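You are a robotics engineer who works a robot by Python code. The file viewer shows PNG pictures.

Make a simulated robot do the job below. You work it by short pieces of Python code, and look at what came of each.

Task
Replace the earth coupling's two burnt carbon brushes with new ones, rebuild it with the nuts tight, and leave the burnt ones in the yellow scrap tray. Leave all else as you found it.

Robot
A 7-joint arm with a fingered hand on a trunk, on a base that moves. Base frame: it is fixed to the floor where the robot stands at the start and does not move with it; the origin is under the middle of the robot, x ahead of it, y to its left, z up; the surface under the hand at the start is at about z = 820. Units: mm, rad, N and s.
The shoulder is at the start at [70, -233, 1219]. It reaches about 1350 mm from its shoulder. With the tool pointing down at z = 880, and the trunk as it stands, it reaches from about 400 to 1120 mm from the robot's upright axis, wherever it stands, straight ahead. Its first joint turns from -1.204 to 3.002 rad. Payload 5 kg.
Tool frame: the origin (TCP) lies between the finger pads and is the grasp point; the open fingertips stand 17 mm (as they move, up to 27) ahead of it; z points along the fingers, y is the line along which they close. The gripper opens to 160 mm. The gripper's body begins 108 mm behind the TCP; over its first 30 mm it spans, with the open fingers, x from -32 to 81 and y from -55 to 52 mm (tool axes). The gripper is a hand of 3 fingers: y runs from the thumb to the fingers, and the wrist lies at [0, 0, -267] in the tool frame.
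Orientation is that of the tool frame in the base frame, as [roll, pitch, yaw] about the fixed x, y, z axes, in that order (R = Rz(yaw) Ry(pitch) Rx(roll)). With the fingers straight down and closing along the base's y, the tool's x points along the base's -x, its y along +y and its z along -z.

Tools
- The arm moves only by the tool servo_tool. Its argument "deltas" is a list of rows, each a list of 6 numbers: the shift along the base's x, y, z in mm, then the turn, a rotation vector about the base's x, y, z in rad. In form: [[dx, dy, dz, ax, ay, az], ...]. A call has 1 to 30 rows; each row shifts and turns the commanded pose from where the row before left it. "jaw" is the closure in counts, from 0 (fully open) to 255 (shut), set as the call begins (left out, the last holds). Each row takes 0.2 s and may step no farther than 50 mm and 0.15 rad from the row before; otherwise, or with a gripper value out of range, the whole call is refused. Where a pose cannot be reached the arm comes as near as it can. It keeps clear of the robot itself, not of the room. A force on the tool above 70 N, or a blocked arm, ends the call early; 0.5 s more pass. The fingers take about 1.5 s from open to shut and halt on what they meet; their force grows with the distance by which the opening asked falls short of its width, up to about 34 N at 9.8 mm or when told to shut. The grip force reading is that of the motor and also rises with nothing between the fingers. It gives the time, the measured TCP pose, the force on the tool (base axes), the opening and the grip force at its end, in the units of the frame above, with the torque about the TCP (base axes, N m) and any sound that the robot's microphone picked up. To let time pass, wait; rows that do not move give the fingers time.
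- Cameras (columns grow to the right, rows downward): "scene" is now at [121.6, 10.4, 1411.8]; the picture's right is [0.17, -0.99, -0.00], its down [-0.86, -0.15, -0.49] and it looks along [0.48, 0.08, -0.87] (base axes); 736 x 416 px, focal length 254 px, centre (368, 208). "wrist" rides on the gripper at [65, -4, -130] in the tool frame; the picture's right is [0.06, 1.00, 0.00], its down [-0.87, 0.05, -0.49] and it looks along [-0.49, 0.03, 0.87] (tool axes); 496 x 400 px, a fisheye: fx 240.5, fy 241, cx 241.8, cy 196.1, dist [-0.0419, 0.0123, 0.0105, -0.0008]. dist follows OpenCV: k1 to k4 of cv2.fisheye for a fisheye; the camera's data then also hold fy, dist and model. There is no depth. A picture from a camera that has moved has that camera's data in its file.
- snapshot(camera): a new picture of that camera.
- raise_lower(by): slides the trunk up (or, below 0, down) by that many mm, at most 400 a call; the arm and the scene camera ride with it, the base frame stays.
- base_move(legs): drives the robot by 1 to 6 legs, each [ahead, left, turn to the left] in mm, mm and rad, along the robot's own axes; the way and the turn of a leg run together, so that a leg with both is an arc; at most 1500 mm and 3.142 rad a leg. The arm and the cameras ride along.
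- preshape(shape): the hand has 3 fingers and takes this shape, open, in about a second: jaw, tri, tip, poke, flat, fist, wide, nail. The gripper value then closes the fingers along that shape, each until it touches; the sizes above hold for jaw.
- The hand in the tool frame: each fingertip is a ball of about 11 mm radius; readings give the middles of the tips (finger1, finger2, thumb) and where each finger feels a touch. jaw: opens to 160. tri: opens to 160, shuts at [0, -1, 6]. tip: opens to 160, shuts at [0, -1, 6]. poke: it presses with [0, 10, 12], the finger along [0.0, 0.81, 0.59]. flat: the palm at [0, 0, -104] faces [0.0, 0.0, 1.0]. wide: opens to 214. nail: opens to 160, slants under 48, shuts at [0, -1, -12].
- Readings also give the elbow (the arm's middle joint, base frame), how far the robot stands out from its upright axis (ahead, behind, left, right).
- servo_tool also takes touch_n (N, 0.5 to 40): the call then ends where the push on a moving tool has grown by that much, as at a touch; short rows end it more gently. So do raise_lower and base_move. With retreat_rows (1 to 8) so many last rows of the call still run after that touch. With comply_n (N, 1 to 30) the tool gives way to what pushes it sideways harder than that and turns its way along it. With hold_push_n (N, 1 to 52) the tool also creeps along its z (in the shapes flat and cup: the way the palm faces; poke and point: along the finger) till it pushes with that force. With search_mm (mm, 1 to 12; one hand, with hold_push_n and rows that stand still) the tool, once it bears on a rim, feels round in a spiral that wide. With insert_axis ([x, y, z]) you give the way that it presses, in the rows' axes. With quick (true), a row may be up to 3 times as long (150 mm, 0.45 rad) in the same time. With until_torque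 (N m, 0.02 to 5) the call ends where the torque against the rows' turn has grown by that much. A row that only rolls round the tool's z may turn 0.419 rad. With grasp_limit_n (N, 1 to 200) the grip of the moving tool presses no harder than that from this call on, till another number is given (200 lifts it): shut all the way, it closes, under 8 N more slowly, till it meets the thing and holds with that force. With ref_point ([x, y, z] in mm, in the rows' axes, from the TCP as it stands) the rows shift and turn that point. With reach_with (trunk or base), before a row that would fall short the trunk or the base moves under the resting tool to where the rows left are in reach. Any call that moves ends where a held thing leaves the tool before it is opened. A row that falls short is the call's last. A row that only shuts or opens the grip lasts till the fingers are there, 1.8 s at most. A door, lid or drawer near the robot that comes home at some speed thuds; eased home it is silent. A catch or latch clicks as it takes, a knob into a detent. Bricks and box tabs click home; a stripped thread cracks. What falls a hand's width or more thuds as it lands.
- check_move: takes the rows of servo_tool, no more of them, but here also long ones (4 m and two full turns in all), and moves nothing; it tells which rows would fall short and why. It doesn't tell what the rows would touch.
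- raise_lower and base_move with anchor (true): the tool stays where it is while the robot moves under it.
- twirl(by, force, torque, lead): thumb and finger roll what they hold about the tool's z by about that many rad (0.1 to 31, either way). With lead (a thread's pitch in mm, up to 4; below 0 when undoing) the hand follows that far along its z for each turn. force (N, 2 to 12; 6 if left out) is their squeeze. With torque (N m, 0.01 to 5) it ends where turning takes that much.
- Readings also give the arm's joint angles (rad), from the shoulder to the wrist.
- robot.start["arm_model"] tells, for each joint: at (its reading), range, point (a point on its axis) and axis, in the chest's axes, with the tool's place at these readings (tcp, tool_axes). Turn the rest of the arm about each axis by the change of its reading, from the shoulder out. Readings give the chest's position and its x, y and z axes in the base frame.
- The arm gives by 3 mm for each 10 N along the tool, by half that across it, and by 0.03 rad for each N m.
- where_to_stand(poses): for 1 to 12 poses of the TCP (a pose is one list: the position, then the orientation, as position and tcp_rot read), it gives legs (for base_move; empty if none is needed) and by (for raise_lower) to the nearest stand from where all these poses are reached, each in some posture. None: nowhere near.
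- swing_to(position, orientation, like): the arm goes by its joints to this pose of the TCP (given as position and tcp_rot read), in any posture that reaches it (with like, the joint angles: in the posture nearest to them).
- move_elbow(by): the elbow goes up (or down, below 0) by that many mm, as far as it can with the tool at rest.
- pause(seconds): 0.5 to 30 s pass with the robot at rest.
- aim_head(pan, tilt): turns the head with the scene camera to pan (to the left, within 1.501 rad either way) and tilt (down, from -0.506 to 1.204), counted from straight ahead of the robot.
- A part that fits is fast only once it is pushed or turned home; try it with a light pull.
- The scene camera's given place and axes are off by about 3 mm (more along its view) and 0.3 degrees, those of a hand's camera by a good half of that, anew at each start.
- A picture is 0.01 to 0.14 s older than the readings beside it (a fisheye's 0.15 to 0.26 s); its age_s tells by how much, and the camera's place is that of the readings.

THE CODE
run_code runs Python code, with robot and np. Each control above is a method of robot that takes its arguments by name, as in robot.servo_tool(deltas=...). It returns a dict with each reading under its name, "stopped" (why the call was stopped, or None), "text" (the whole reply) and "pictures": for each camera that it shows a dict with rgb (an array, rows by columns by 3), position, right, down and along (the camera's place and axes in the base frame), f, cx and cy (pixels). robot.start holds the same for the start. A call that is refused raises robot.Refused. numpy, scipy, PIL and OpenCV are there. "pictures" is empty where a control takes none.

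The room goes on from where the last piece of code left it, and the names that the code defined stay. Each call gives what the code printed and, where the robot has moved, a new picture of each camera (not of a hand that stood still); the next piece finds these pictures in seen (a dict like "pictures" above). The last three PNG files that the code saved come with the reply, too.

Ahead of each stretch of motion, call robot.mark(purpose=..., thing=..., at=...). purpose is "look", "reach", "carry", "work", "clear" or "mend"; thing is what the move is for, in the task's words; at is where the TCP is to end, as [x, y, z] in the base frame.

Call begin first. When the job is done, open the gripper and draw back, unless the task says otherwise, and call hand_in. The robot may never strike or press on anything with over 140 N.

Request:
begin()

```text
The code runs in /workdir/runs/start0.
time_s: 0.0
position: [633.0, 283.1, 1093.1]
tcp_rot: [3.141, -0.002, 3.141]
contact_force: [-0.4, 0.0, 0.7]
moment: [-0.02, 0.01, -0.02]
width: 160.0
grip_force: 0.1
shape: jaw
fingertips: [[15.2, 90.6, 6.7], [-14.7, 90.0, 6.7], [-0.4, -91.4, 5.0]]
joint angles: [2.072, -0.093, -1.674, 1.56, -1.424, 0.497, 1.665]
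elbow: [557.8, -143.1, 1481.1]
trunk travel left (down, up): [-609.0, 331.0]
robot x, y, heading: [1.4, -0.3, -0.003]
stands out: [688.0, 280.0, 386.0, 309.0]
chest position: [5.1, -2.0, 1219.3]
chest axes: [[1.0, 0.0, -0.0045], [0.0, 1.0, 0.0005], [0.0045, -0.0005, 1.0]]
head pan, tilt: [0.169, 1.054]
at 0 s; pictures: scene, wrist
```

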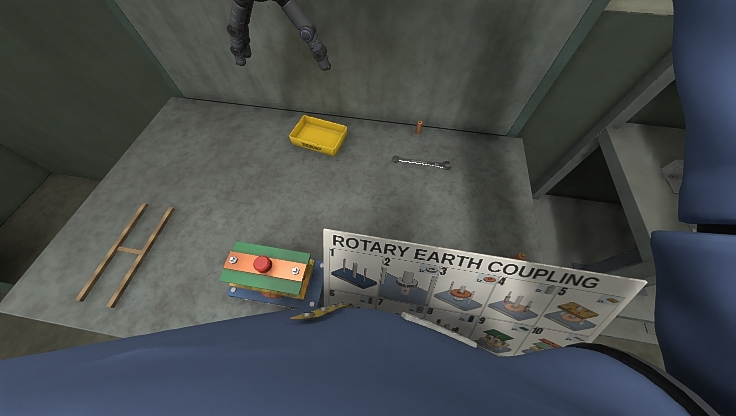

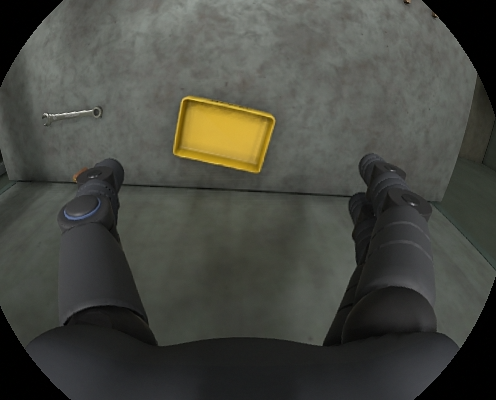

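```python
from PIL import Image
import cv2, json
print({k:(v if k not in('pictures','text') else None) for k,v in robot.start.items()})
p=robot.start['pictures']
for c in p:
    print(c,{k:v for k,v in p[c].items() if k!='rgb'})
def up(img,name,box=None,s=3):
    im=Image.fromarray(img)
    if box: im=im.crop(box)
    im=im.resize((int(im.width*s),int(im.height*s)),Image.LANCZOS); im.save(name)
up(p['scene']['rgb'],'a.png',s=2.5)
up(p['scene']['rgb'],'b.png',(300,210,660,380),5)
up(p['scene']['rgb'],'c.png',(200,220,360,340),8)
```

```text
{'stopped': None, 'text': None, 'time_s': 0.0, 'position': [633.0, 283.1, 1093.1], 'tcp_rot': [3.141, -0.002, 3.141], 'contact_force': [-0.4, 0.0, 0.7], 'moment': [-0.02, 0.01, -0.02], 'width': 160.0, 'grip_force': 0.1, 'shape': 'jaw', 'fingertips': [[15.2, 90.6, 6.7], [-14.7, 90.0, 6.7], [-0.4, -91.4, 5.0]], 'joint angles': [2.072, -0.093, -1.674, 1.56, -1.424, 0.497, 1.665], 'elbow': [557.8, -143.1, 1481.1], 'trunk travel left (down, up)': [-609.0, 331.0], 'robot x, y, heading': [1.4, -0.3, -0.003], 'stands out': [688.0, 280.0, 386.0, 309.0], 'chest position': [5.1, -2.0, 1219.3], 'chest axes': [[1.0, 0.0, -0.0045], [0.0, 1.0, 0.0005], [0.0045, -0.0005, 1.0]], 'head pan, tilt': [0.169, 1.054], 'pictures': None, 'arm_model': {'at': [2.07223, -0.09268, -1.67307, 1.56015, -1.42384, 0.49707, 1.66417], 'range': [[-1.15192, 2.96706], [-0.40143, 2.56563], [-2.56563, 2.56563], [0.03491, 2.51327], [-1.46608, 1.46608], [-2.00713, 2.00713], [-3.00197, 3.00197]], 'point': [[64.5, -144.6, 0.9], [64.5, -232.6, 1.0], [211.2, -216.9, 82.2], [552.5, -143.1, 266.8], [576.0, 280.5, 230.2], [621.4, 284.6, 147.8], [621.9, 284.6, 92.8]], 'axis': [[0.0, -1.0, 0.0005], [0.4846, -0.0005, -0.8747], [0.871, 0.0928, 0.4825], [-0.4903, 0.1021, 0.8655], [0.8713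, 0.0823, 0.4839], [-0.0934, 0.9956, -0.0012], [0.0081, -0.0005, -1.0]], 'slides': [False, False, False, False, False, False, False], 'tcp': [623.6, 284.5, -119.0], 'tool_axes': [[-1.0, -0.0001, -0.0081], [-0.0001, 1.0, -0.0005], [0.0081, -0.0005, -1.0]]}}
scene {'position': array([ 121.6,   10.4, 1411.8]), 'right': array([ 0.1687, -0.9857, -0.0013]), 'down': array([-0.8594, -0.1465, -0.4898]), 'along': array([ 0.4826,  0.0837, -0.8718]), 'f': 253.6, 'cx': 368.0, 'cy': 208.0, 'age_s': 0.049}
wrist {'position': array([ 569.1,  279.3, 1223.5]), 'right': array([-6.250e-02,  9.981e-01,  8.000e-04]), 'down': array([0.8706, 0.0541, 0.4891]), 'along': array([ 0.4881,  0.0312, -0.8722]), 'f': 240.5, 'cx': 241.8, 'cy': 196.1, 'fy': 241.0, 'dist': array([-0.0419,  0.0123,  0.0105, -0.0008]), 'model': 'fisheye', 'age_s': 0.164}
at 0 s; pictures: a.png, b.png, c.png
```

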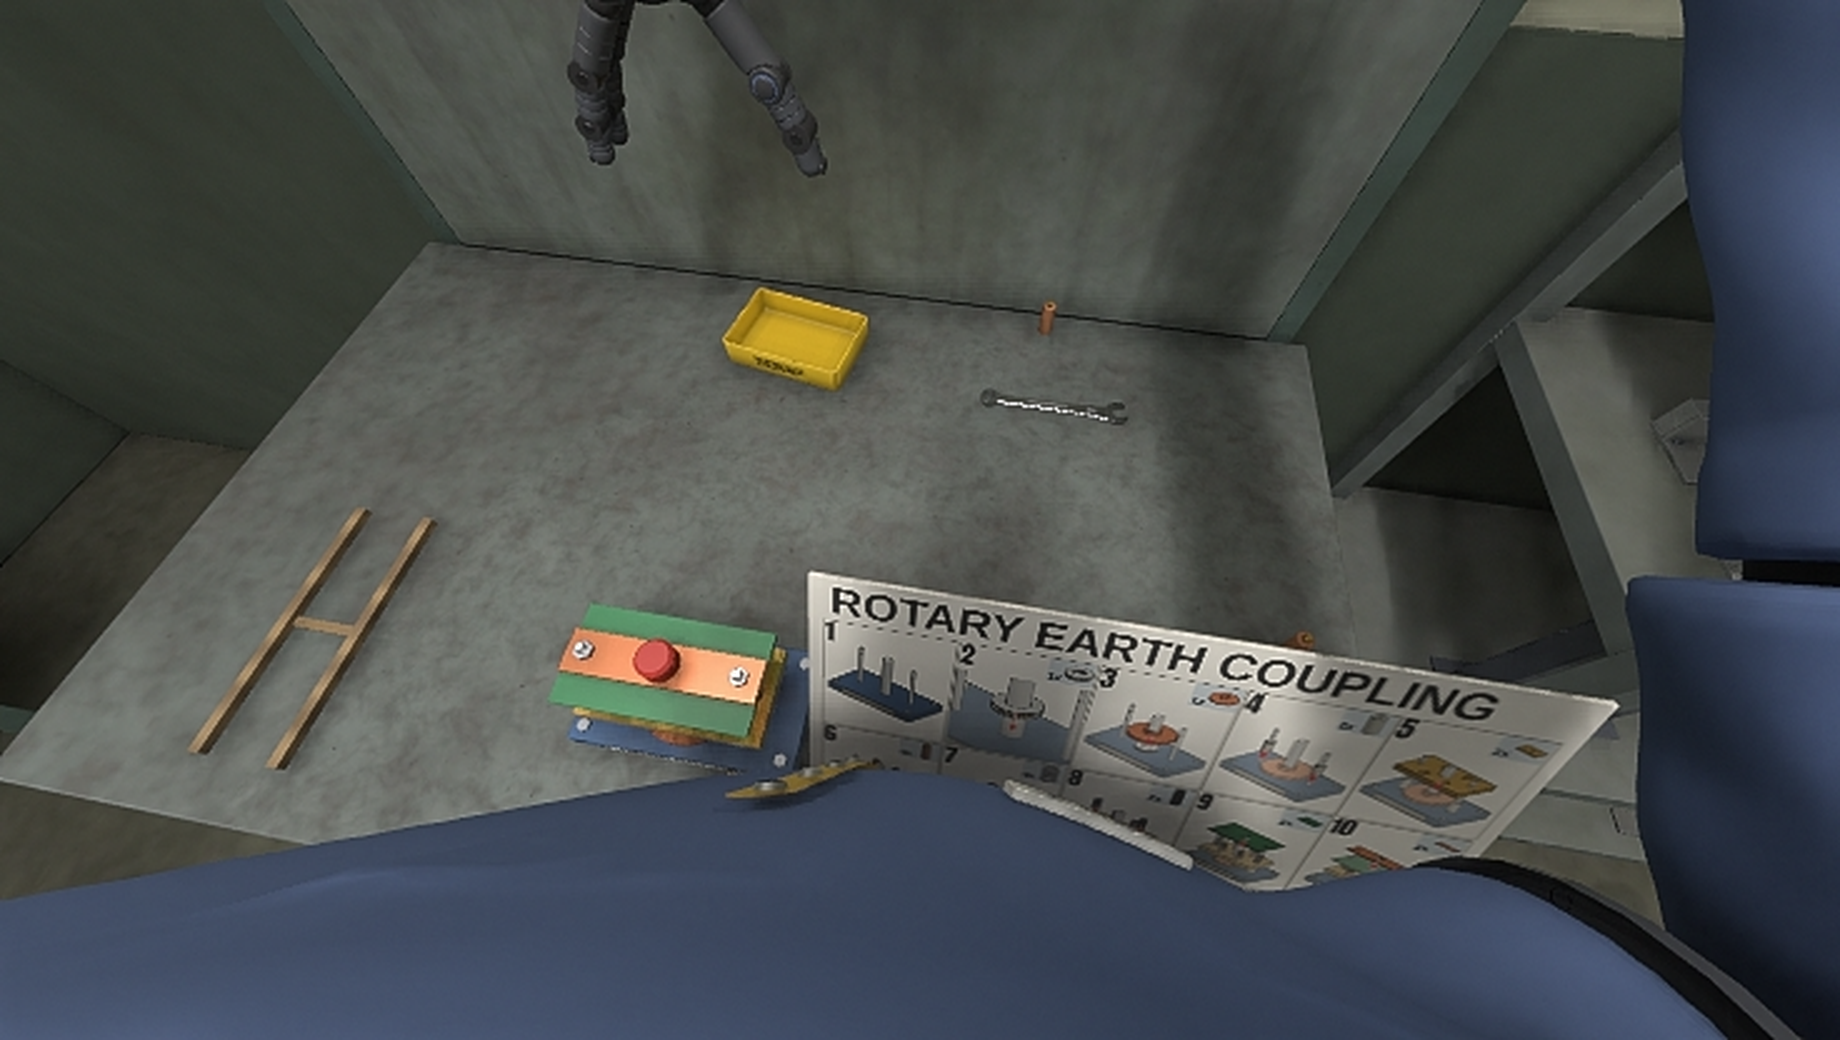

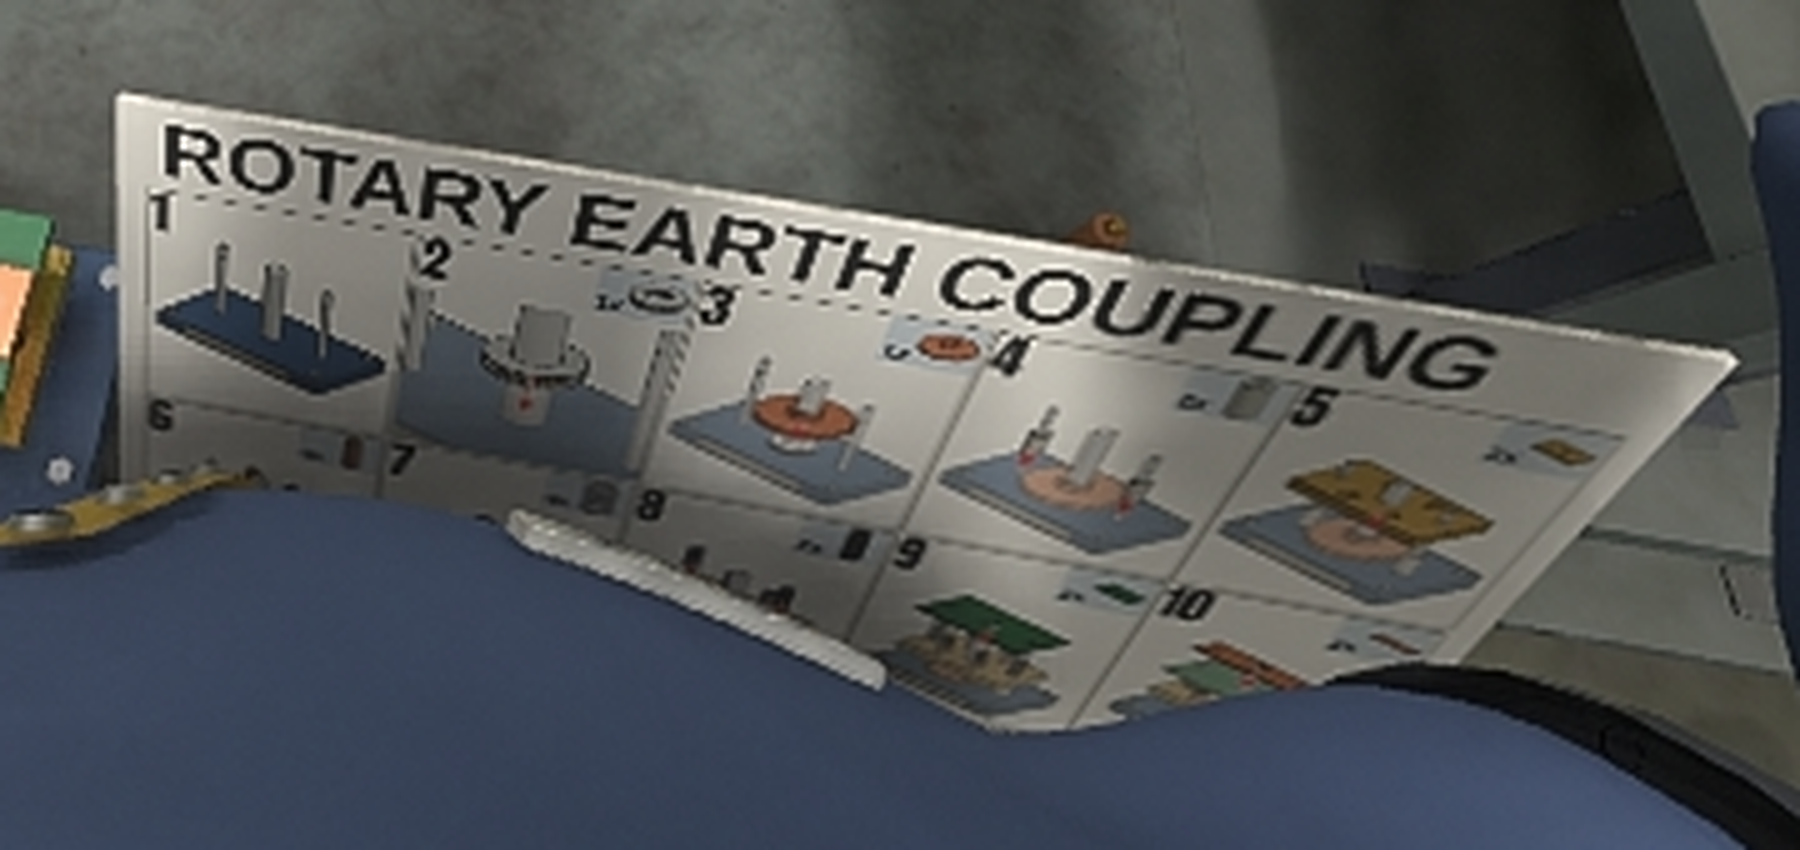

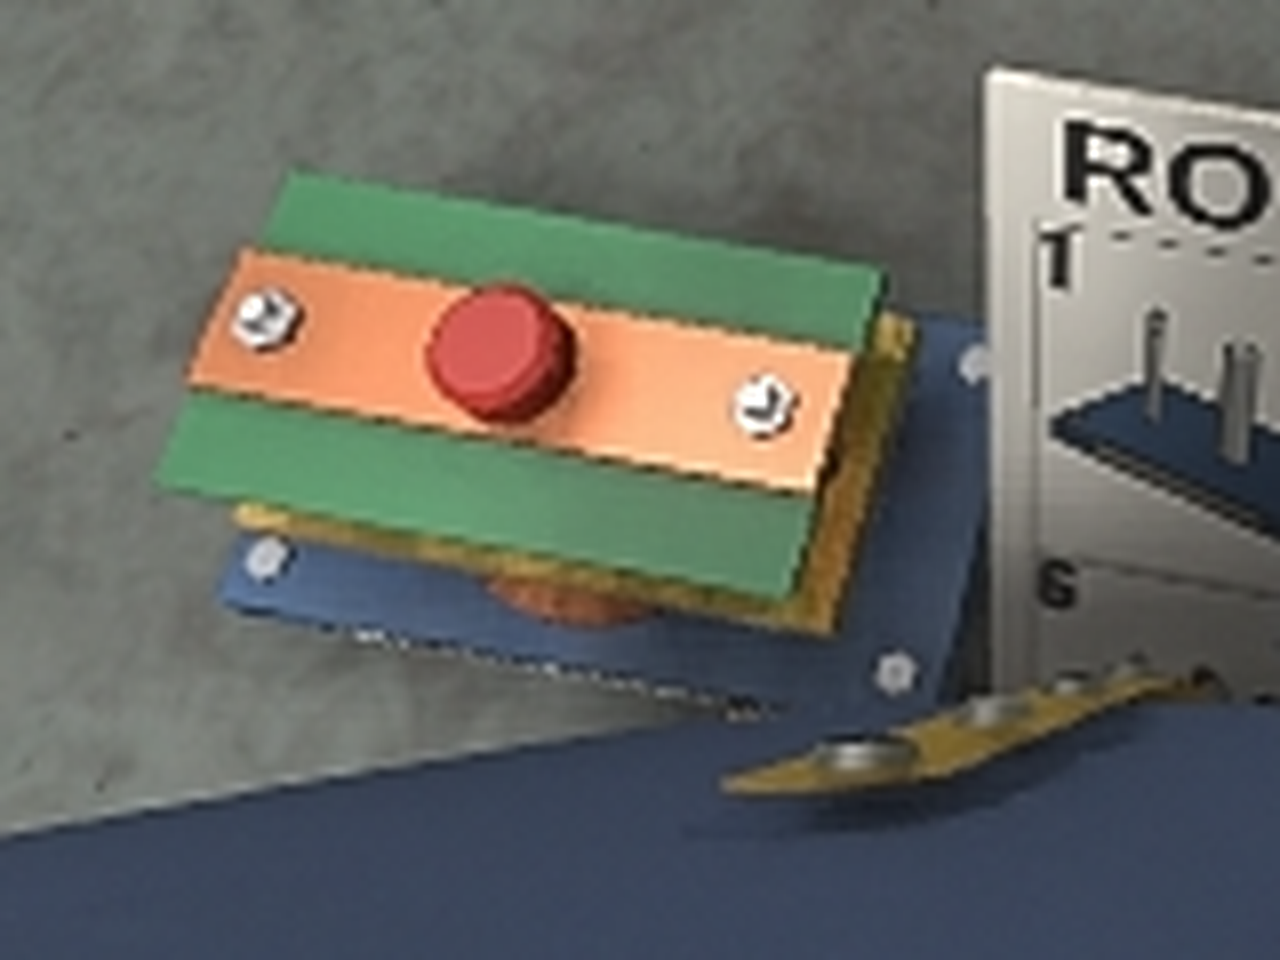

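```python
def ray(cam,u,v):
    if cam.get('model')=='fisheye':
        K=np.array([[cam['f'],0,cam['cx']],[0,cam['fy'],cam['cy']],[0,0,1.]])
        xd=(u-cam['cx'])/cam['f']; yd=(v-cam['cy'])/cam['fy']
        td=np.hypot(xd,yd); k=cam['dist']; t=td
        for _ in range(30):
            fv=t*(1+k[0]*t**2+k[1]*t**4+k[2]*t**6+k[3]*t**8)-td
            df=1+3*k[0]*t**2+5*k[1]*t**4+7*k[2]*t**6+9*k[3]*t**8
            t-=fv/df
        s=np.sin(t)/td if td>1e-9 else 1
        d=np.array([xd*s,yd*s,np.cos(t)])
    else:
        d=np.array([(u-cam['cx'])/cam['f'],(v-cam['cy'])/cam['f'],1.])
    w=d[0]*np.array(cam['right'])+d[1]*np.array(cam['down'])+d[2]*np.array(cam['along'])
    return np.array(cam['position'],float),w/np.linalg.norm(w)
def onz(cam,u,v,z):
    o,d=ray(cam,u,v); return o+d*(z-o[2])/d[2]
def proj(cam,P):
    P=np.atleast_2d(np.array(P,float))-np.array(cam['position'])
    x=P@np.array(cam['right']);y=P@np.array(cam['down']);z=P@np.array(cam['along'])
    if cam.get('model')=='fisheye':
        r=np.hypot(x,y); t=np.arctan2(r,z); k=cam['dist']
        td=t*(1+k[0]*t**2+k[1]*t**4+k[2]*t**6+k[3]*t**8); r=np.maximum(r,1e-9)
        return np.stack([cam['cx']+cam['f']*td*x/r,cam['cy']+cam['fy']*td*y/r],1).squeeze()
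    return np.stack([cam['cx']+cam['f']*x/z,cam['cy']+cam['f']*y/z],1).squeeze()
def tri(obs):
    A=np.zeros((3,3));b=np.zeros(3);R=[]
    for cam,u,v in obs:
        o,d=ray(cam,u,v);M=np.eye(3)-np.outer(d,d);A+=M;b+=M@o;R.append((o,M))
    P=np.linalg.solve(A,b);return P,[round(float(np.linalg.norm(M@(P-o))),1) for o,M in R]
np.set_printoptions(precision=1,suppress=True)
S0=p['scene'];W0=p['wrist']
for n,(u,v) in dict(tabBL=(428,243),tabBR=(1305,346),tabFL=(0,778),tabF=(330,843),tray=(795,345),span1=(988,398),span2=(1120,413),brush1=(1046,333),rack1=(200,750),rack2=(277,766),rack3=(363,512),rack4=(430,521),baseFL=(570,738),baseBR=(808,652)).items():
    print(n,onz(S0,u/2.5,v/2.5,820))
for z in (900,920,940,960):
    print(z,[onz(S0,200+u/8,220+v/8,z) for u,v in [(265,318),(495,350),(765,405)]])
for z in (1000,1050,1100):
    print(z,[onz(S0,u/2.5,v/2.5,z) for u,v in [(810,573),(1617,704)]])
up(W0['rgb'],'a.png',s=3)
```

```text
tabBL [776.8 832.7 820. ]
tabBR [ 779.7 -370.1  820. ]
tabFL [ 59.7 815.4 820. ]
tabF [ 62.3 499.8 820. ]
tray [673.4 266.4 820. ]
span1 [628.5  15.1 820. ]
span2 [ 631.9 -141.4  820. ]
brush1 [747.6 -45.7 820. ]
rack1 [109.9 659.8 820. ]
rack2 [109.3 583.2 820. ]
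rack3 [357.9 661.8 820. ]
rack4 [359.8 584.4 820. ]
baseFL [175.1 339.2 820. ]
baseBR [288.1 148.6 820. ]
900 [array([236.2, 315.1, 900. ]), array([238.2, 253. , 900. ]), array([236.2, 180. , 900. ])]
920 [array([231.8, 303.2, 920. ]), array([233.7, 243.5, 920. ]), array([231.7, 173.4, 920. ])]
940 [array([227.3, 291.2, 940. ]), array([229.1, 234. , 940. ]), array([227.3, 166.7, 940. ])]
960 [array([222.8, 279.3, 960. ]), array([224.6, 224.5, 960. ]), array([222.8, 160.1, 960. ])]
1000 [array([ 293.8,  119.8, 1000. ]), array([ 291.4, -412.4, 1000. ])]
1050 [array([ 272.9,  106.5, 1050. ]), array([ 270.8, -361.1, 1050. ])]
1100 [array([ 252. ,   93.3, 1100. ]), array([ 250.2, -309.7, 1100. ])]
at 0 s; pictures: a.png
```

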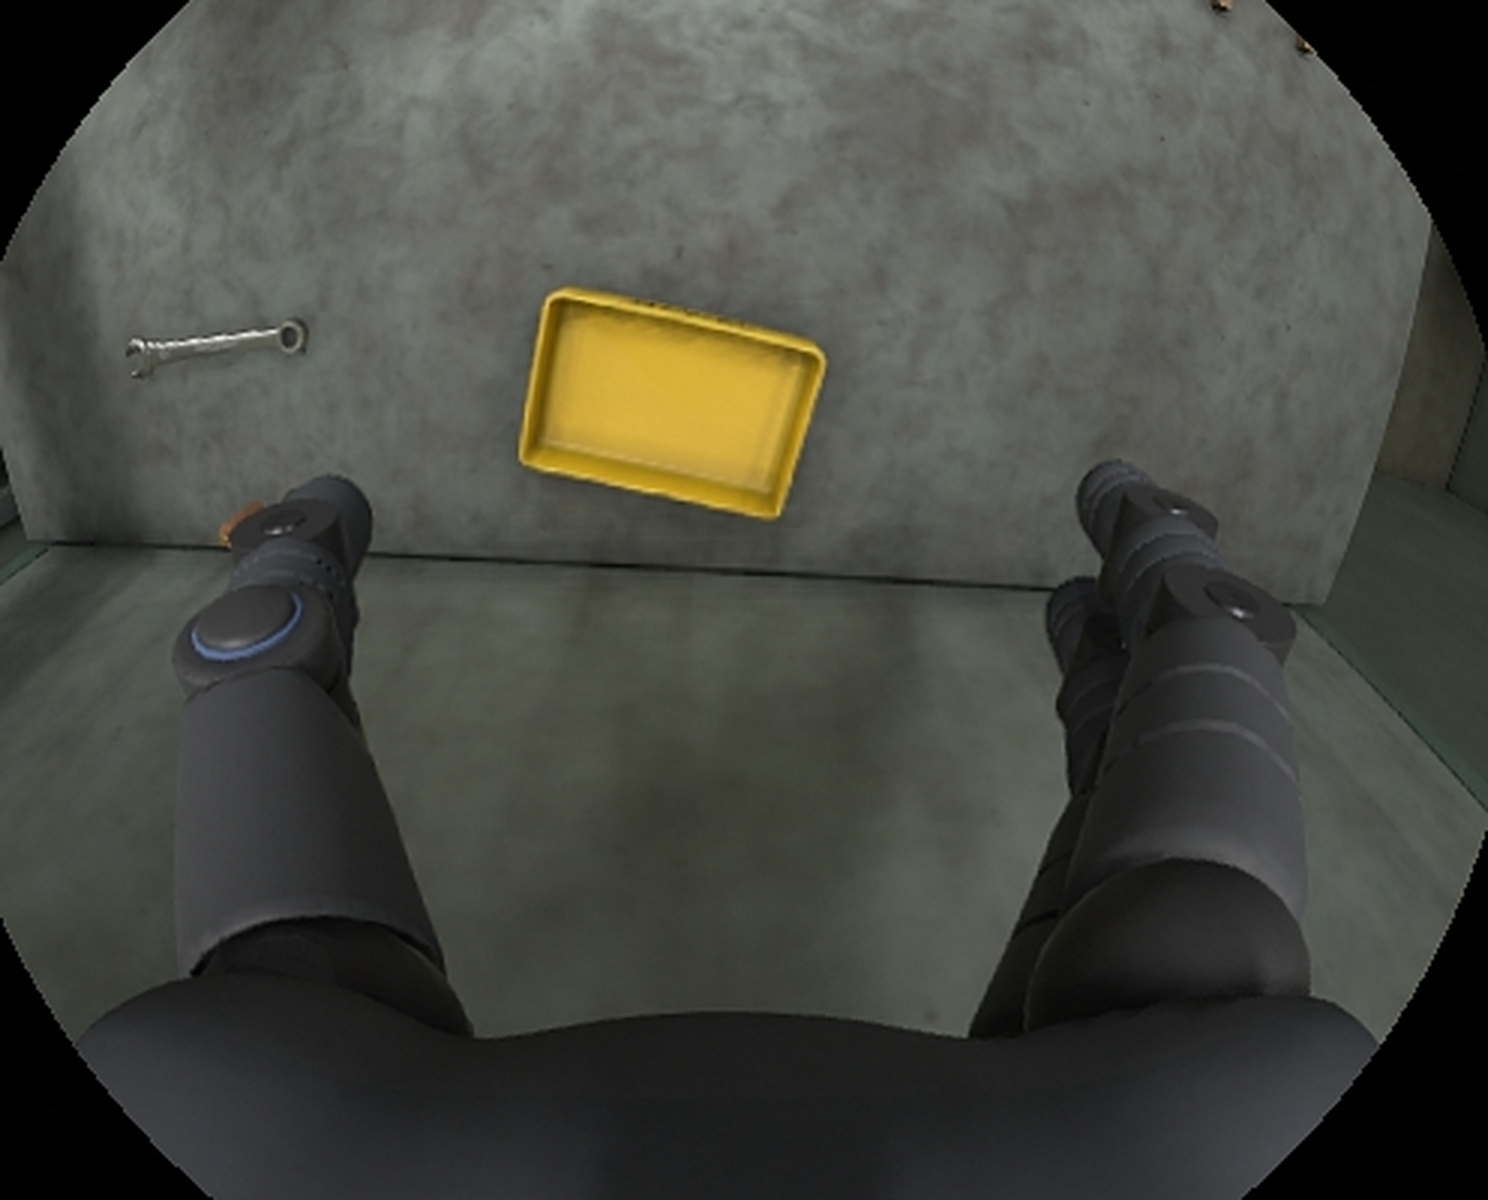

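```python
robot.mark(purpose="look",thing="assembly sheet of the earth coupling",at=[473,283,1093])
r=robot.base_move(legs=[[-160,0,0]])
print(r['text'])
S1=robot.snapshot(camera='scene')['pictures']['scene']
up(S1['rgb'],'a.png',s=2.5)
```

```text
time_s: 1.9
position: [463.1, 284.9, 1093.0]
tcp_rot: [3.14, 0.0, 3.141]
contact_force: [-0.5, 0.6, 0.1]
moment: [-0.01, 0.02, 0.01]
width: 160.0
grip_force: 0.0
shape: jaw
fingertips: [[15.2, 90.6, 6.7], [-14.7, 90.0, 6.7], [-0.4, -91.4, 5.0]]
joint angles: [2.072, -0.093, -1.672, 1.56, -1.424, 0.497, 1.665]
elbow: [386.8, -145.6, 1485.0]
trunk travel left (down, up): [-609.0, 331.0]
robot x, y, heading: [-170.2, -4.8, -0.002]
stands out: [687.0, 280.0, 386.0, 309.0]
chest position: [-164.9, -1.5, 1219.0]
chest axes: [[1.0, 0.0, -0.0038], [0.0, 1.0, 0.0005], [0.0038, -0.0005, 1.0]]
head pan, tilt: [0.169, 1.054]
at 2 s; pictures: scene, wrist, a.png
```

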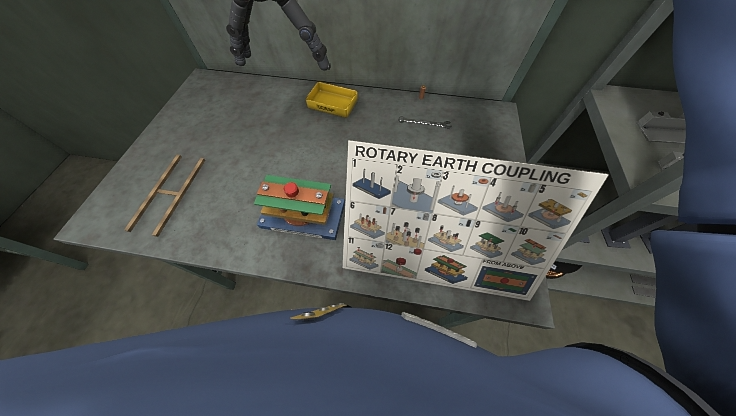

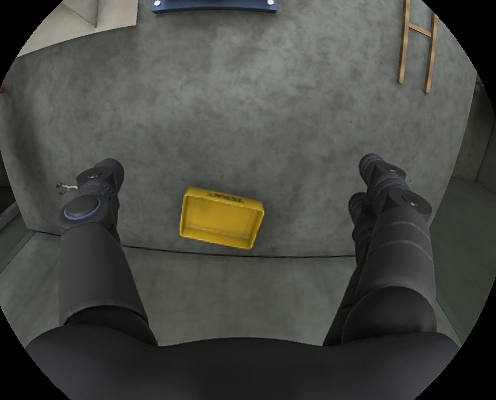

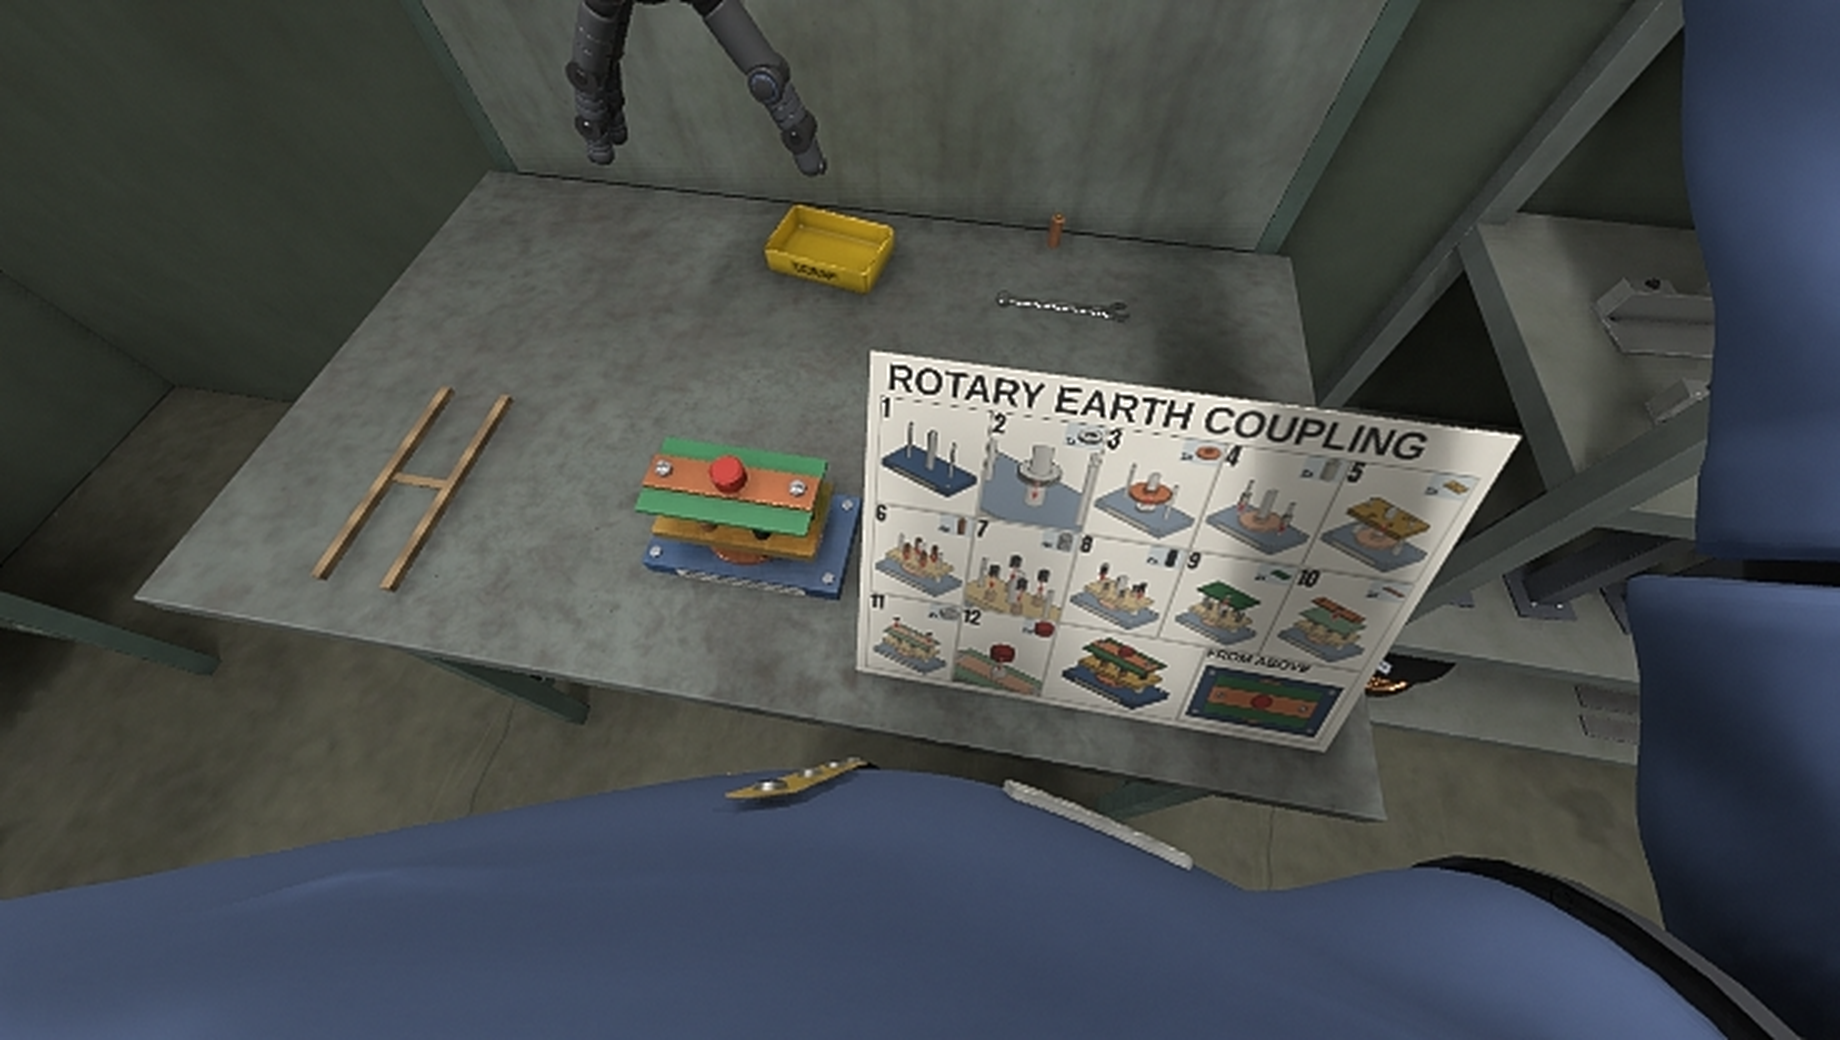

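```python
def avg(camera,n=6):
    cs=[robot.snapshot(camera=camera)['pictures'][camera] for _ in range(n)]
    c=dict(cs[-1]); c['rgb']=np.clip(np.mean([x['rgb'].astype(float) for x in cs],0),0,255).round().astype(np.uint8)
    return c
S1=avg('scene',8); W1=avg('wrist',4)
print({k:v for k,v in S1.items() if k!='rgb'})
print('TL',tri([(S0,810/2.5,573/2.5),(S1,871/2.5,351/2.5)]),'TR',tri([(S0,1617/2.5,704/2.5),(S1,1521/2.5,436/2.5)]))
print(onz(S1,857/2.5,669/2.5,820),onz(S1,1325/2.5,751/2.5,820))
print('nutL',tri([(S0,200+265/8,220+318/8),(S1,663/2.5,467/2.5)]),'nutR',tri([(S0,200+765/8,220+405/8),(S1,797/2.5,488/2.5)]))
src=np.float32([[871,351],[1521,436],[1325,751],[857,669]])/2.5-0.5
dst=np.float32([[0,0],[1800,0],[1800,1300],[0,1300]])
H=cv2.getPerspectiveTransform(src,dst)
Image.fromarray(cv2.warpPerspective(S1['rgb'],H,(1800,1300),flags=cv2.INTER_LANCZOS4)).save('a.png')
up(S1['rgb'],'b.png',(245,165,355,250),12)
```

```text
{'position': array([ -48.7,   10.4, 1412. ]), 'right': array([ 0.2, -1. , -0. ]), 'down': array([-0.9, -0.1, -0.5]), 'along': array([ 0.5,  0.1, -0.9]), 'f': 253.6, 'cx': 368.0, 'cy': 208.0, 'age_s': 0.052}
TL (array([ 257. ,   96.9, 1088. ]), [0.5, 0.5]) TR (array([ 255.6, -323.5, 1087.1]), [0.3, 0.3])
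[110.   98.8 820. ] [ 107.9 -327.2  820. ]
nutL (array([227. , 290.8, 941.6]), [0.4, 0.4]) nutR (array([227.7, 168. , 938. ]), [0.5, 0.5])
at 2 s; pictures: a.png, b.png
```

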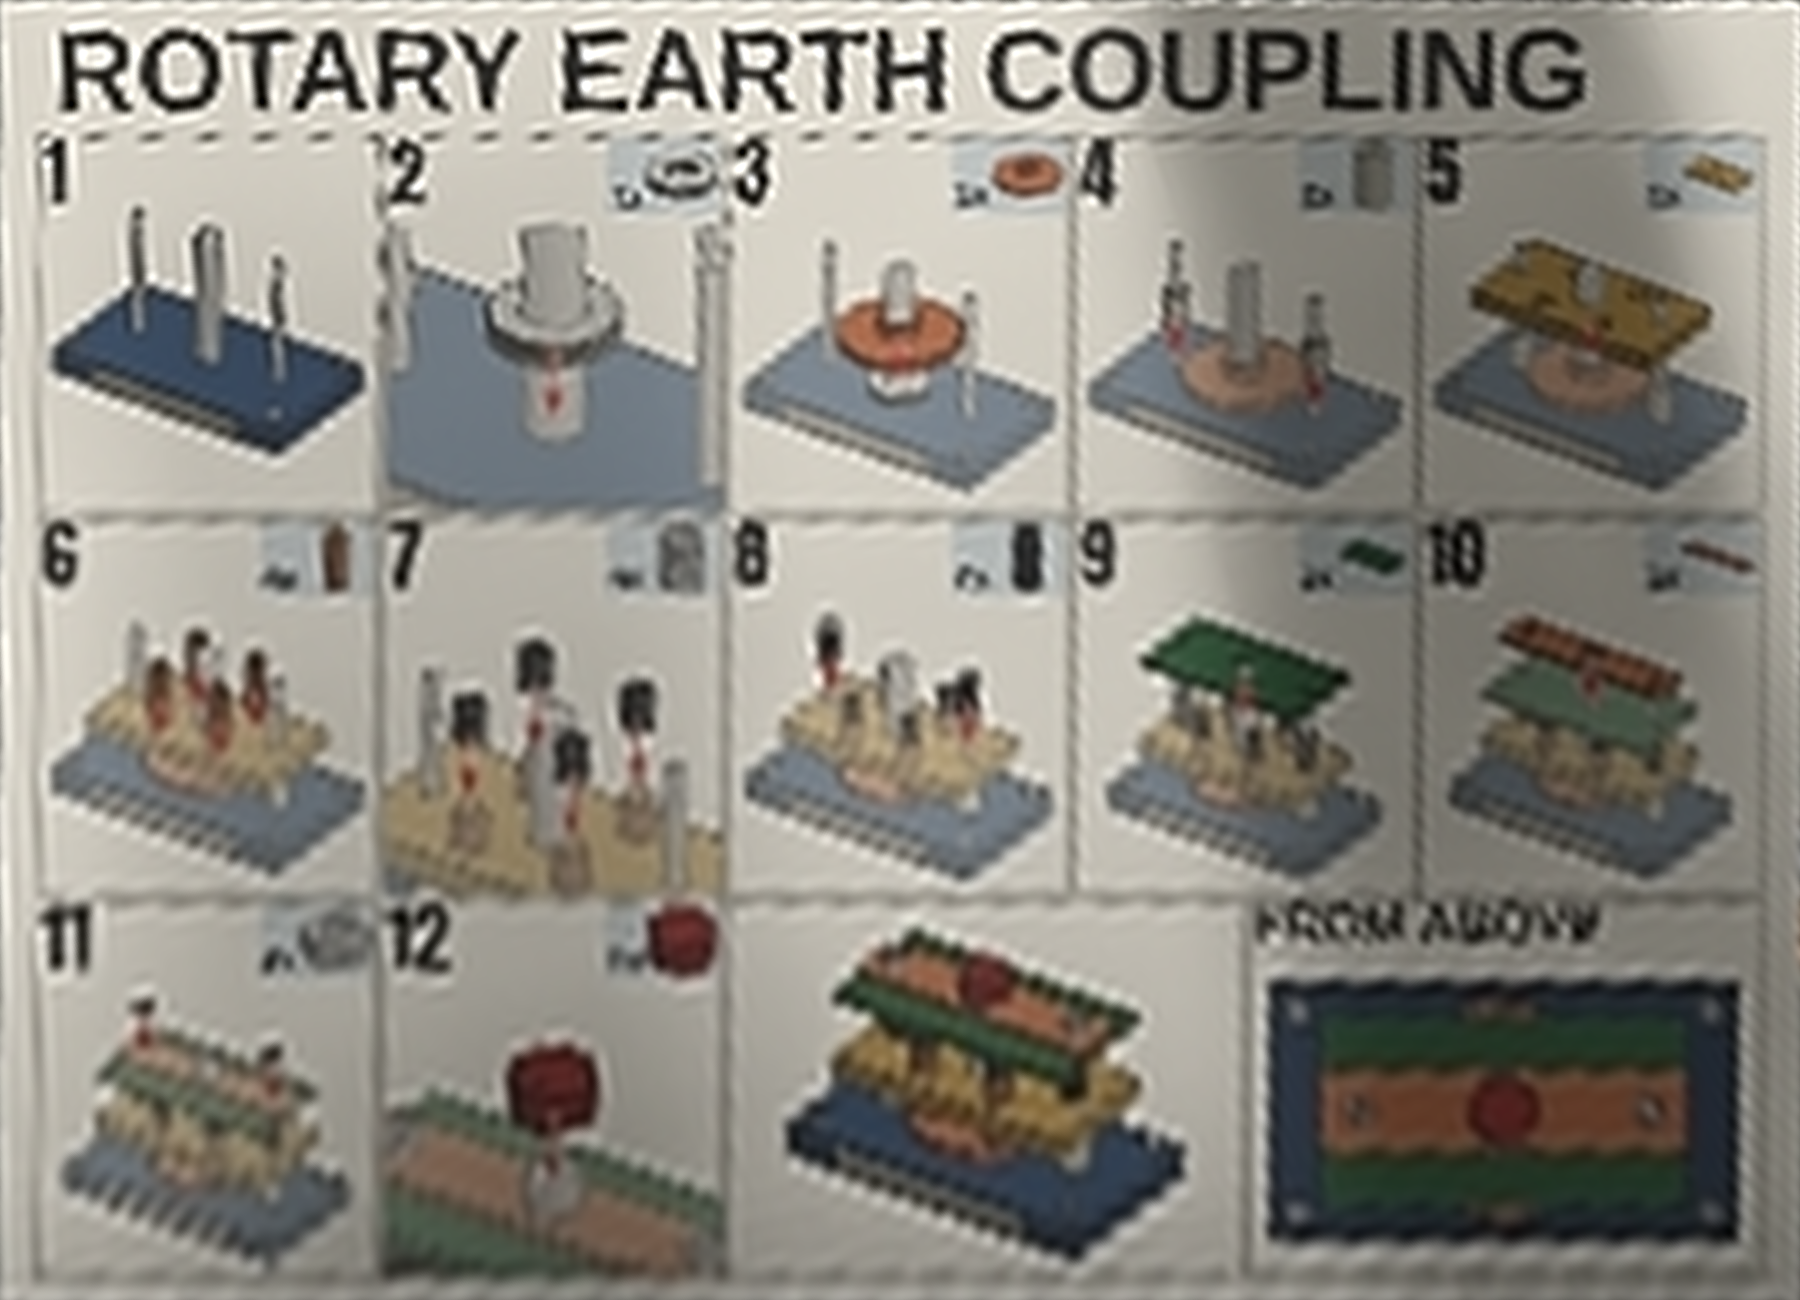

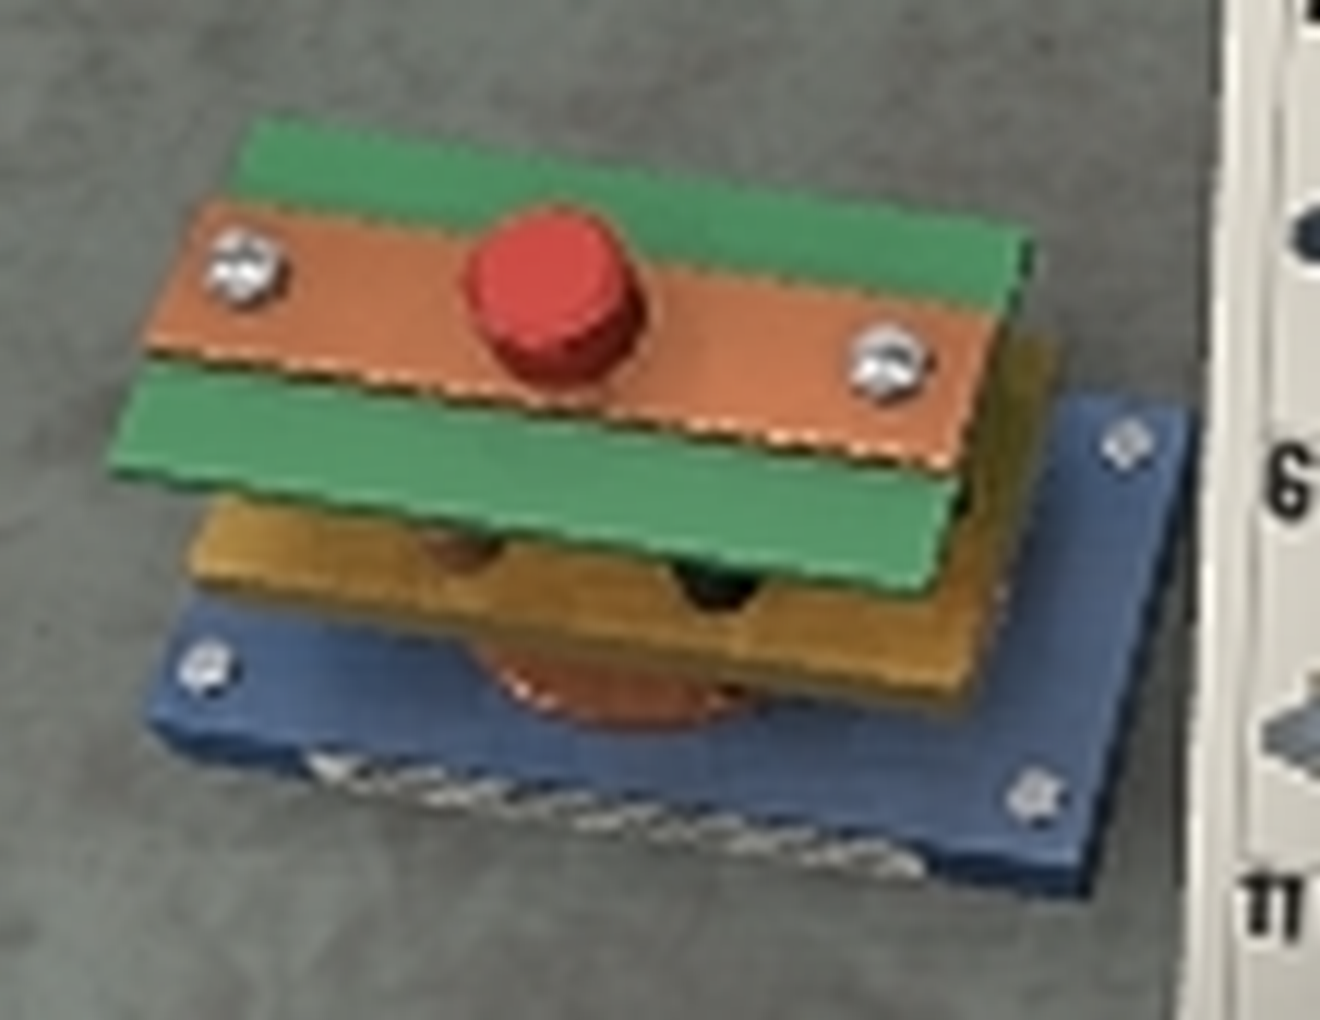

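```python
from scipy.spatial.transform import Rotation as Rot
from scipy.optimize import least_squares
for n,(u,v) in dict(legL=(212,668),legT=(582,718),legR=(1105,812),wall=(175,385),wall2=(0,565)).items():
    print(n,onz(S1,u/2.5,v/2.5,0))
print('brush1 top',tri([(S0,1049/2.5,306/2.5),(S1,1058/2.5,216/2.5)]),'bot',tri([(S0,1045/2.5,332/2.5),(S1,1054/2.5,245/2.5)]))
for z in (850,860,870): print('brush2',onz(S0,300+1108/5,210+230/5,z))
print(onz(W1,2,90,820),onz(W1,2,90,840))
AM=robot.start['arm_model']
def fk(q,chest=np.zeros(3)):
    R=np.eye(3);t=np.zeros(3);pts=[]
    for i in range(7):
        a=np.array(AM['axis'][i]);a=a/np.linalg.norm(a);pt=np.array(AM['point'][i])
        pts.append(R@pt+t+chest)
        Ri=Rot.from_rotvec(a*(q[i]-AM['at'][i])).as_matrix()
        t=R@(pt-Ri@pt)+t;R=R@Ri
    return R@np.array(AM['tcp'])+t+chest,R@np.array(AM['tool_axes']).T,np.array(pts)
print(fk(robot.start['joint angles'],np.array(robot.start['chest position'])))
lo=np.array(AM['range'])[:,0];hi=np.array(AM['range'])[:,1]
def Rd(yaw,tilt=0):
    # fingers down, tool x at heading yaw; tilt>0 leans the body toward the camera side
    return Rot.from_euler('z',yaw).as_matrix()@Rot.from_euler('y',tilt).as_matrix()@np.diag([1,-1,-1.])
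def ik(P,R,chest,q0,w=0.02):
    mid=(lo+hi)/2;half=(hi-lo)/2
    def f(q):
        p_,R_,_=fk(q,chest)
        return np.r_[p_-P,300*Rot.from_matrix(R_@R.T).as_rotvec(),3*((q-mid)/half)**3]
    s=least_squares(f,np.clip(q0,lo+1e-3,hi-1e-3),bounds=(lo,hi))
    return s.x,np.linalg.norm(s.fun[:6])
np.set_printoptions(precision=2,suppress=True)
q0=np.array(robot.start['joint angles'])
for ch in ([-165,250,1219],[-165,400,1219],[-250,400,1219],[-165,400,1350],[-250,400,1350],[-250,300,1400]):
    print('chest',ch)
    for n,P,y,t in [('cpl',[228,230,930],np.pi/2,0),('cpl',[228,230,930],np.pi,0),('cpl',[228,230,930],1.5*np.pi,0),('rack',[235,622,850],np.pi/2,0),('rack',[235,622,850],1.5*np.pi,0),('b1',[747,-46,850],np.pi,0.3),('b2',[430,-330,850],np.pi,0),('tray',[670,266,860],np.pi,0)]:
        q,e=ik(np.array(P),Rd(y,t),np.array(ch),q0); print(' ',n,round(y,2),q,round(e,1),fk(q,np.array(ch))[2][3].round())
```

```text
legL [  86.5 1660.     0. ]
legT [123.6 787.5  -0. ]
legR [ 127.2 -338.6    0. ]
wall [ 814.2 2358.5    0. ]
wall2 [ 228.2 2357.7    0. ]
brush1 top (array([724.6, -39.9, 883.7]), [0.1, 0.1]) bot (array([738.4, -43.4, 830.2]), [0.0, 0.0])
brush2 [ 367.3 -304.5  850. ]
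brush2 [ 362.9 -298.9  860. ]
brush2 [ 358.5 -293.3  870. ]
[ 367.7 -307.3  820. ] [ 369.2 -278.3  840. ]
(array([ 628.9,  282.3, 1099.8]), array([[-1.,  0.,  0.],
       [ 0.,  1., -0.],
       [-0., -0., -1.]]), array([[  69.6, -146.6, 1220.2],
       [  69.6, -234.6, 1220.3],
       [ 216.3, -218.8, 1301.5],
       [ 557.7, -144.9, 1485.9],
       [ 581.3,  278.6, 1449. ],
       [ 626.7,  282.6, 1366.6],
       [ 627.2,  282.6, 1311.6]]))
chest [-165, 250, 1219]
  cpl 1.57 [ 1.57  0.65 -1.46  2.38 -1.47  0.25  3.  ] 145.2 [ 368. -294. 1228.]
  cpl 3.14 [ 2.49  0.06 -2.35  2.51 -0.48  0.18  2.15] 11.8 [ 258.   13. 1654.]
  cpl 4.71 [ 2.49  0.06 -2.34  2.51 -0.48  0.18  0.58] 11.8 [ 258.   12. 1654.]
  rack 1.57 [ 1.6  -0.35 -1.67  1.45 -1.47  0.27  3.  ] 149.8 [ 414.  245. 1233.]
  rack 4.71 [ 1.93 -0.38 -1.84  1.82 -1.1   0.22  0.64] 0.1 [ 379.  259. 1389.]
  b1 3.14 [ 1.77  0.72 -1.96  1.59 -1.12 -0.08  0.87] 0.0 [ 338. -327. 1297.]
  b2 3.14 [ 2.    1.34 -2.12  1.94 -1.42  0.05  0.58] 0.0 [  54. -522. 1271.]
  tray 3.14 [ 1.89  0.2  -2.12  1.48 -1.12  0.35  1.28] 0.0 [ 434.  -61. 1377.]
chest [-165, 400, 1219]
  cpl 1.57 [ 2.45  0.65 -2.57  2.51 -0.73  0.26  3.  ] 87.8 [ 216. -156. 1554.]
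  cpl 3.14 [ 2.48  0.37 -2.57  2.51 -0.62  0.27  1.77] 54.3 [ 248.  -18. 1621.]
  cpl 4.71 [ 2.48  0.37 -2.57  2.51 -0.62  0.27  0.2 ] 54.3 [ 248.  -18. 1621.]
  rack 1.57 [ 1.45  0.07 -1.55  1.89 -1.47  0.11  3.  ] 164.1 [ 459.  167. 1158.]
  rack 4.71 [ 1.95 -0.16 -1.89  2.14 -1.05  0.12  0.7 ] 0.0 [ 413.  291. 1414.]
  b1 3.14 [ 1.74  0.9  -1.91  1.51 -1.13 -0.05  0.62] 0.0 [ 275. -249. 1273.]
  b2 3.14 [ 2.03  1.43 -2.13  1.68 -1.47  0.05  0.23] 0.1 [   9. -384. 1253.]
  tray 3.14 [ 1.9   0.42 -2.14  1.58 -1.14  0.3   1.14] 0.0 [ 402.  -34. 1375.]
chest [-250, 400, 1219]
  cpl 1.57 [ 1.77  0.87 -1.63  2.41 -1.47  0.21  3.  ] 54.4 [ 197. -239. 1295.]
  cpl 3.14 [ 2.15  0.69 -2.09  2.49 -1.15  0.17  1.72] 0.1 [ 203. -165. 1455.]
  cpl 4.71 [ 2.15  0.69 -2.09  2.49 -1.15  0.17  0.15] 0.1 [ 204. -165. 1455.]
  rack 1.57 [ 1.54  0.05 -1.6   1.78 -1.47  0.14  3.  ] 123.1 [ 377.  178. 1202.]
  rack 4.71 [ 1.94 -0.1  -1.94  2.01 -1.05  0.17  0.51] 0.0 [ 337.  256. 1409.]
  b1 3.14 [ 1.7   0.75 -1.9   1.23 -1.12  0.03  0.51] 0.0 [ 246. -191. 1267.]
  b2 3.14 [ 1.97  1.26 -2.16  1.49 -1.39  0.14  0.21] 0.0 [   9. -357. 1282.]
  tray 3.14 [ 1.86  0.32 -2.17  1.3  -1.15  0.4   0.98] 0.0 [ 340.   20. 1357.]
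chest [-165, 400, 1350]
  cpl 1.57 [ 2.09  0.65 -2.57  2.51 -0.71 -0.15  3.  ] 66.0 [ 312. -157. 1555.]
  cpl 3.14 [ 2.13  0.37 -2.57  2.51 -0.69 -0.13  1.77] 30.7 [ 365.  -18. 1608.]
  cpl 4.71 [ 2.13  0.37 -2.57  2.51 -0.69 -0.13  0.2 ] 30.7 [ 365.  -18. 1608.]
  rack 1.57 [ 1.12  0.14 -1.52  1.92 -1.47 -0.3   3.  ] 131.9 [ 406.  126. 1109.]
  rack 4.71 [ 1.68 -0.18 -2.    2.04 -1.12 -0.09  0.61] 0.0 [ 444.  303. 1399.]
  b1 3.14 [ 1.46  0.89 -1.74  1.43 -1.05 -0.18  0.52] 0.0 [ 280. -244. 1305.]
  b2 3.14 [ 1.48  1.41 -1.77  1.62 -1.28 -0.03  0.2 ] 0.0 [  25. -381. 1332.]
  tray 3.14 [ 1.69  0.43 -2.08  1.5  -1.12  0.14  1.08] 0.0 [ 423.  -35. 1397.]
chest [-250, 400, 1350]
  cpl 1.57 [ 1.45  0.86 -1.61  2.38 -1.47 -0.11  3.  ] 39.7 [ 207. -233. 1302.]
  cpl 3.14 [ 1.87  0.67 -2.14  2.43 -1.14 -0.12  1.67] 0.0 [ 261. -154. 1470.]
  cpl 4.71 [ 1.87  0.67 -2.14  2.43 -1.14 -0.12  0.1 ] 0.0 [ 261. -154. 1470.]
  rack 1.57 [ 1.25  0.09 -1.57  1.77 -1.47 -0.2   3.  ] 97.0 [ 349.  153. 1174.]
  rack 4.71 [ 1.69 -0.12 -2.01  1.92 -1.1  -0.03  0.43] 0.0 [ 366.  266. 1404.]
  b1 3.14 [ 1.46  0.74 -1.73  1.15 -1.05 -0.1   0.4 ] 0.0 [ 251. -184. 1298.]
  b2 3.14 [ 1.59  1.25 -1.92  1.43 -1.25  0.06  0.18] 0.0 [  26. -354. 1344.]
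  tray 3.14 [ 1.66  0.32 -2.08  1.22 -1.14  0.24  0.92] 0.0 [ 357.   20. 1381.]
chest [-250, 300, 1400]
  cpl 1.57 [ 1.29  0.67 -1.56  2.26 -1.47 -0.21  3.  ] 62.8 [ 259. -254. 1275.]
  cpl 3.14 [ 1.76  0.42 -2.12  2.33 -1.1  -0.18  1.82] 0.0 [ 334. -134. 1485.]
  cpl 4.71 [ 1.77  0.42 -2.12  2.33 -1.1  -0.18  0.25] 0.0 [ 334. -133. 1486.]
  rack 1.57 [ 1.18 -0.12 -1.59  1.52 -1.47 -0.29  3.  ] 79.0 [ 326.  171. 1190.]
  rack 4.71 [ 1.56 -0.27 -1.98  1.67 -1.16 -0.05  0.36] 0.0 [ 347.  249. 1381.]
  b1 3.14 [ 1.39  0.64 -1.7   1.16 -1.03 -0.19  0.5 ] 0.0 [ 279. -238. 1312.]
  b2 3.14 [ 1.48  1.2  -1.87  1.56 -1.19 -0.03  0.37] 0.0 [  52. -442. 1370.]
  tray 3.14 [ 1.57  0.17 -2.05  1.1  -1.14  0.21  0.97] 0.0 [ 373.    3. 1384.]
at 2 s; pictures: none, as the robot has not moved
```

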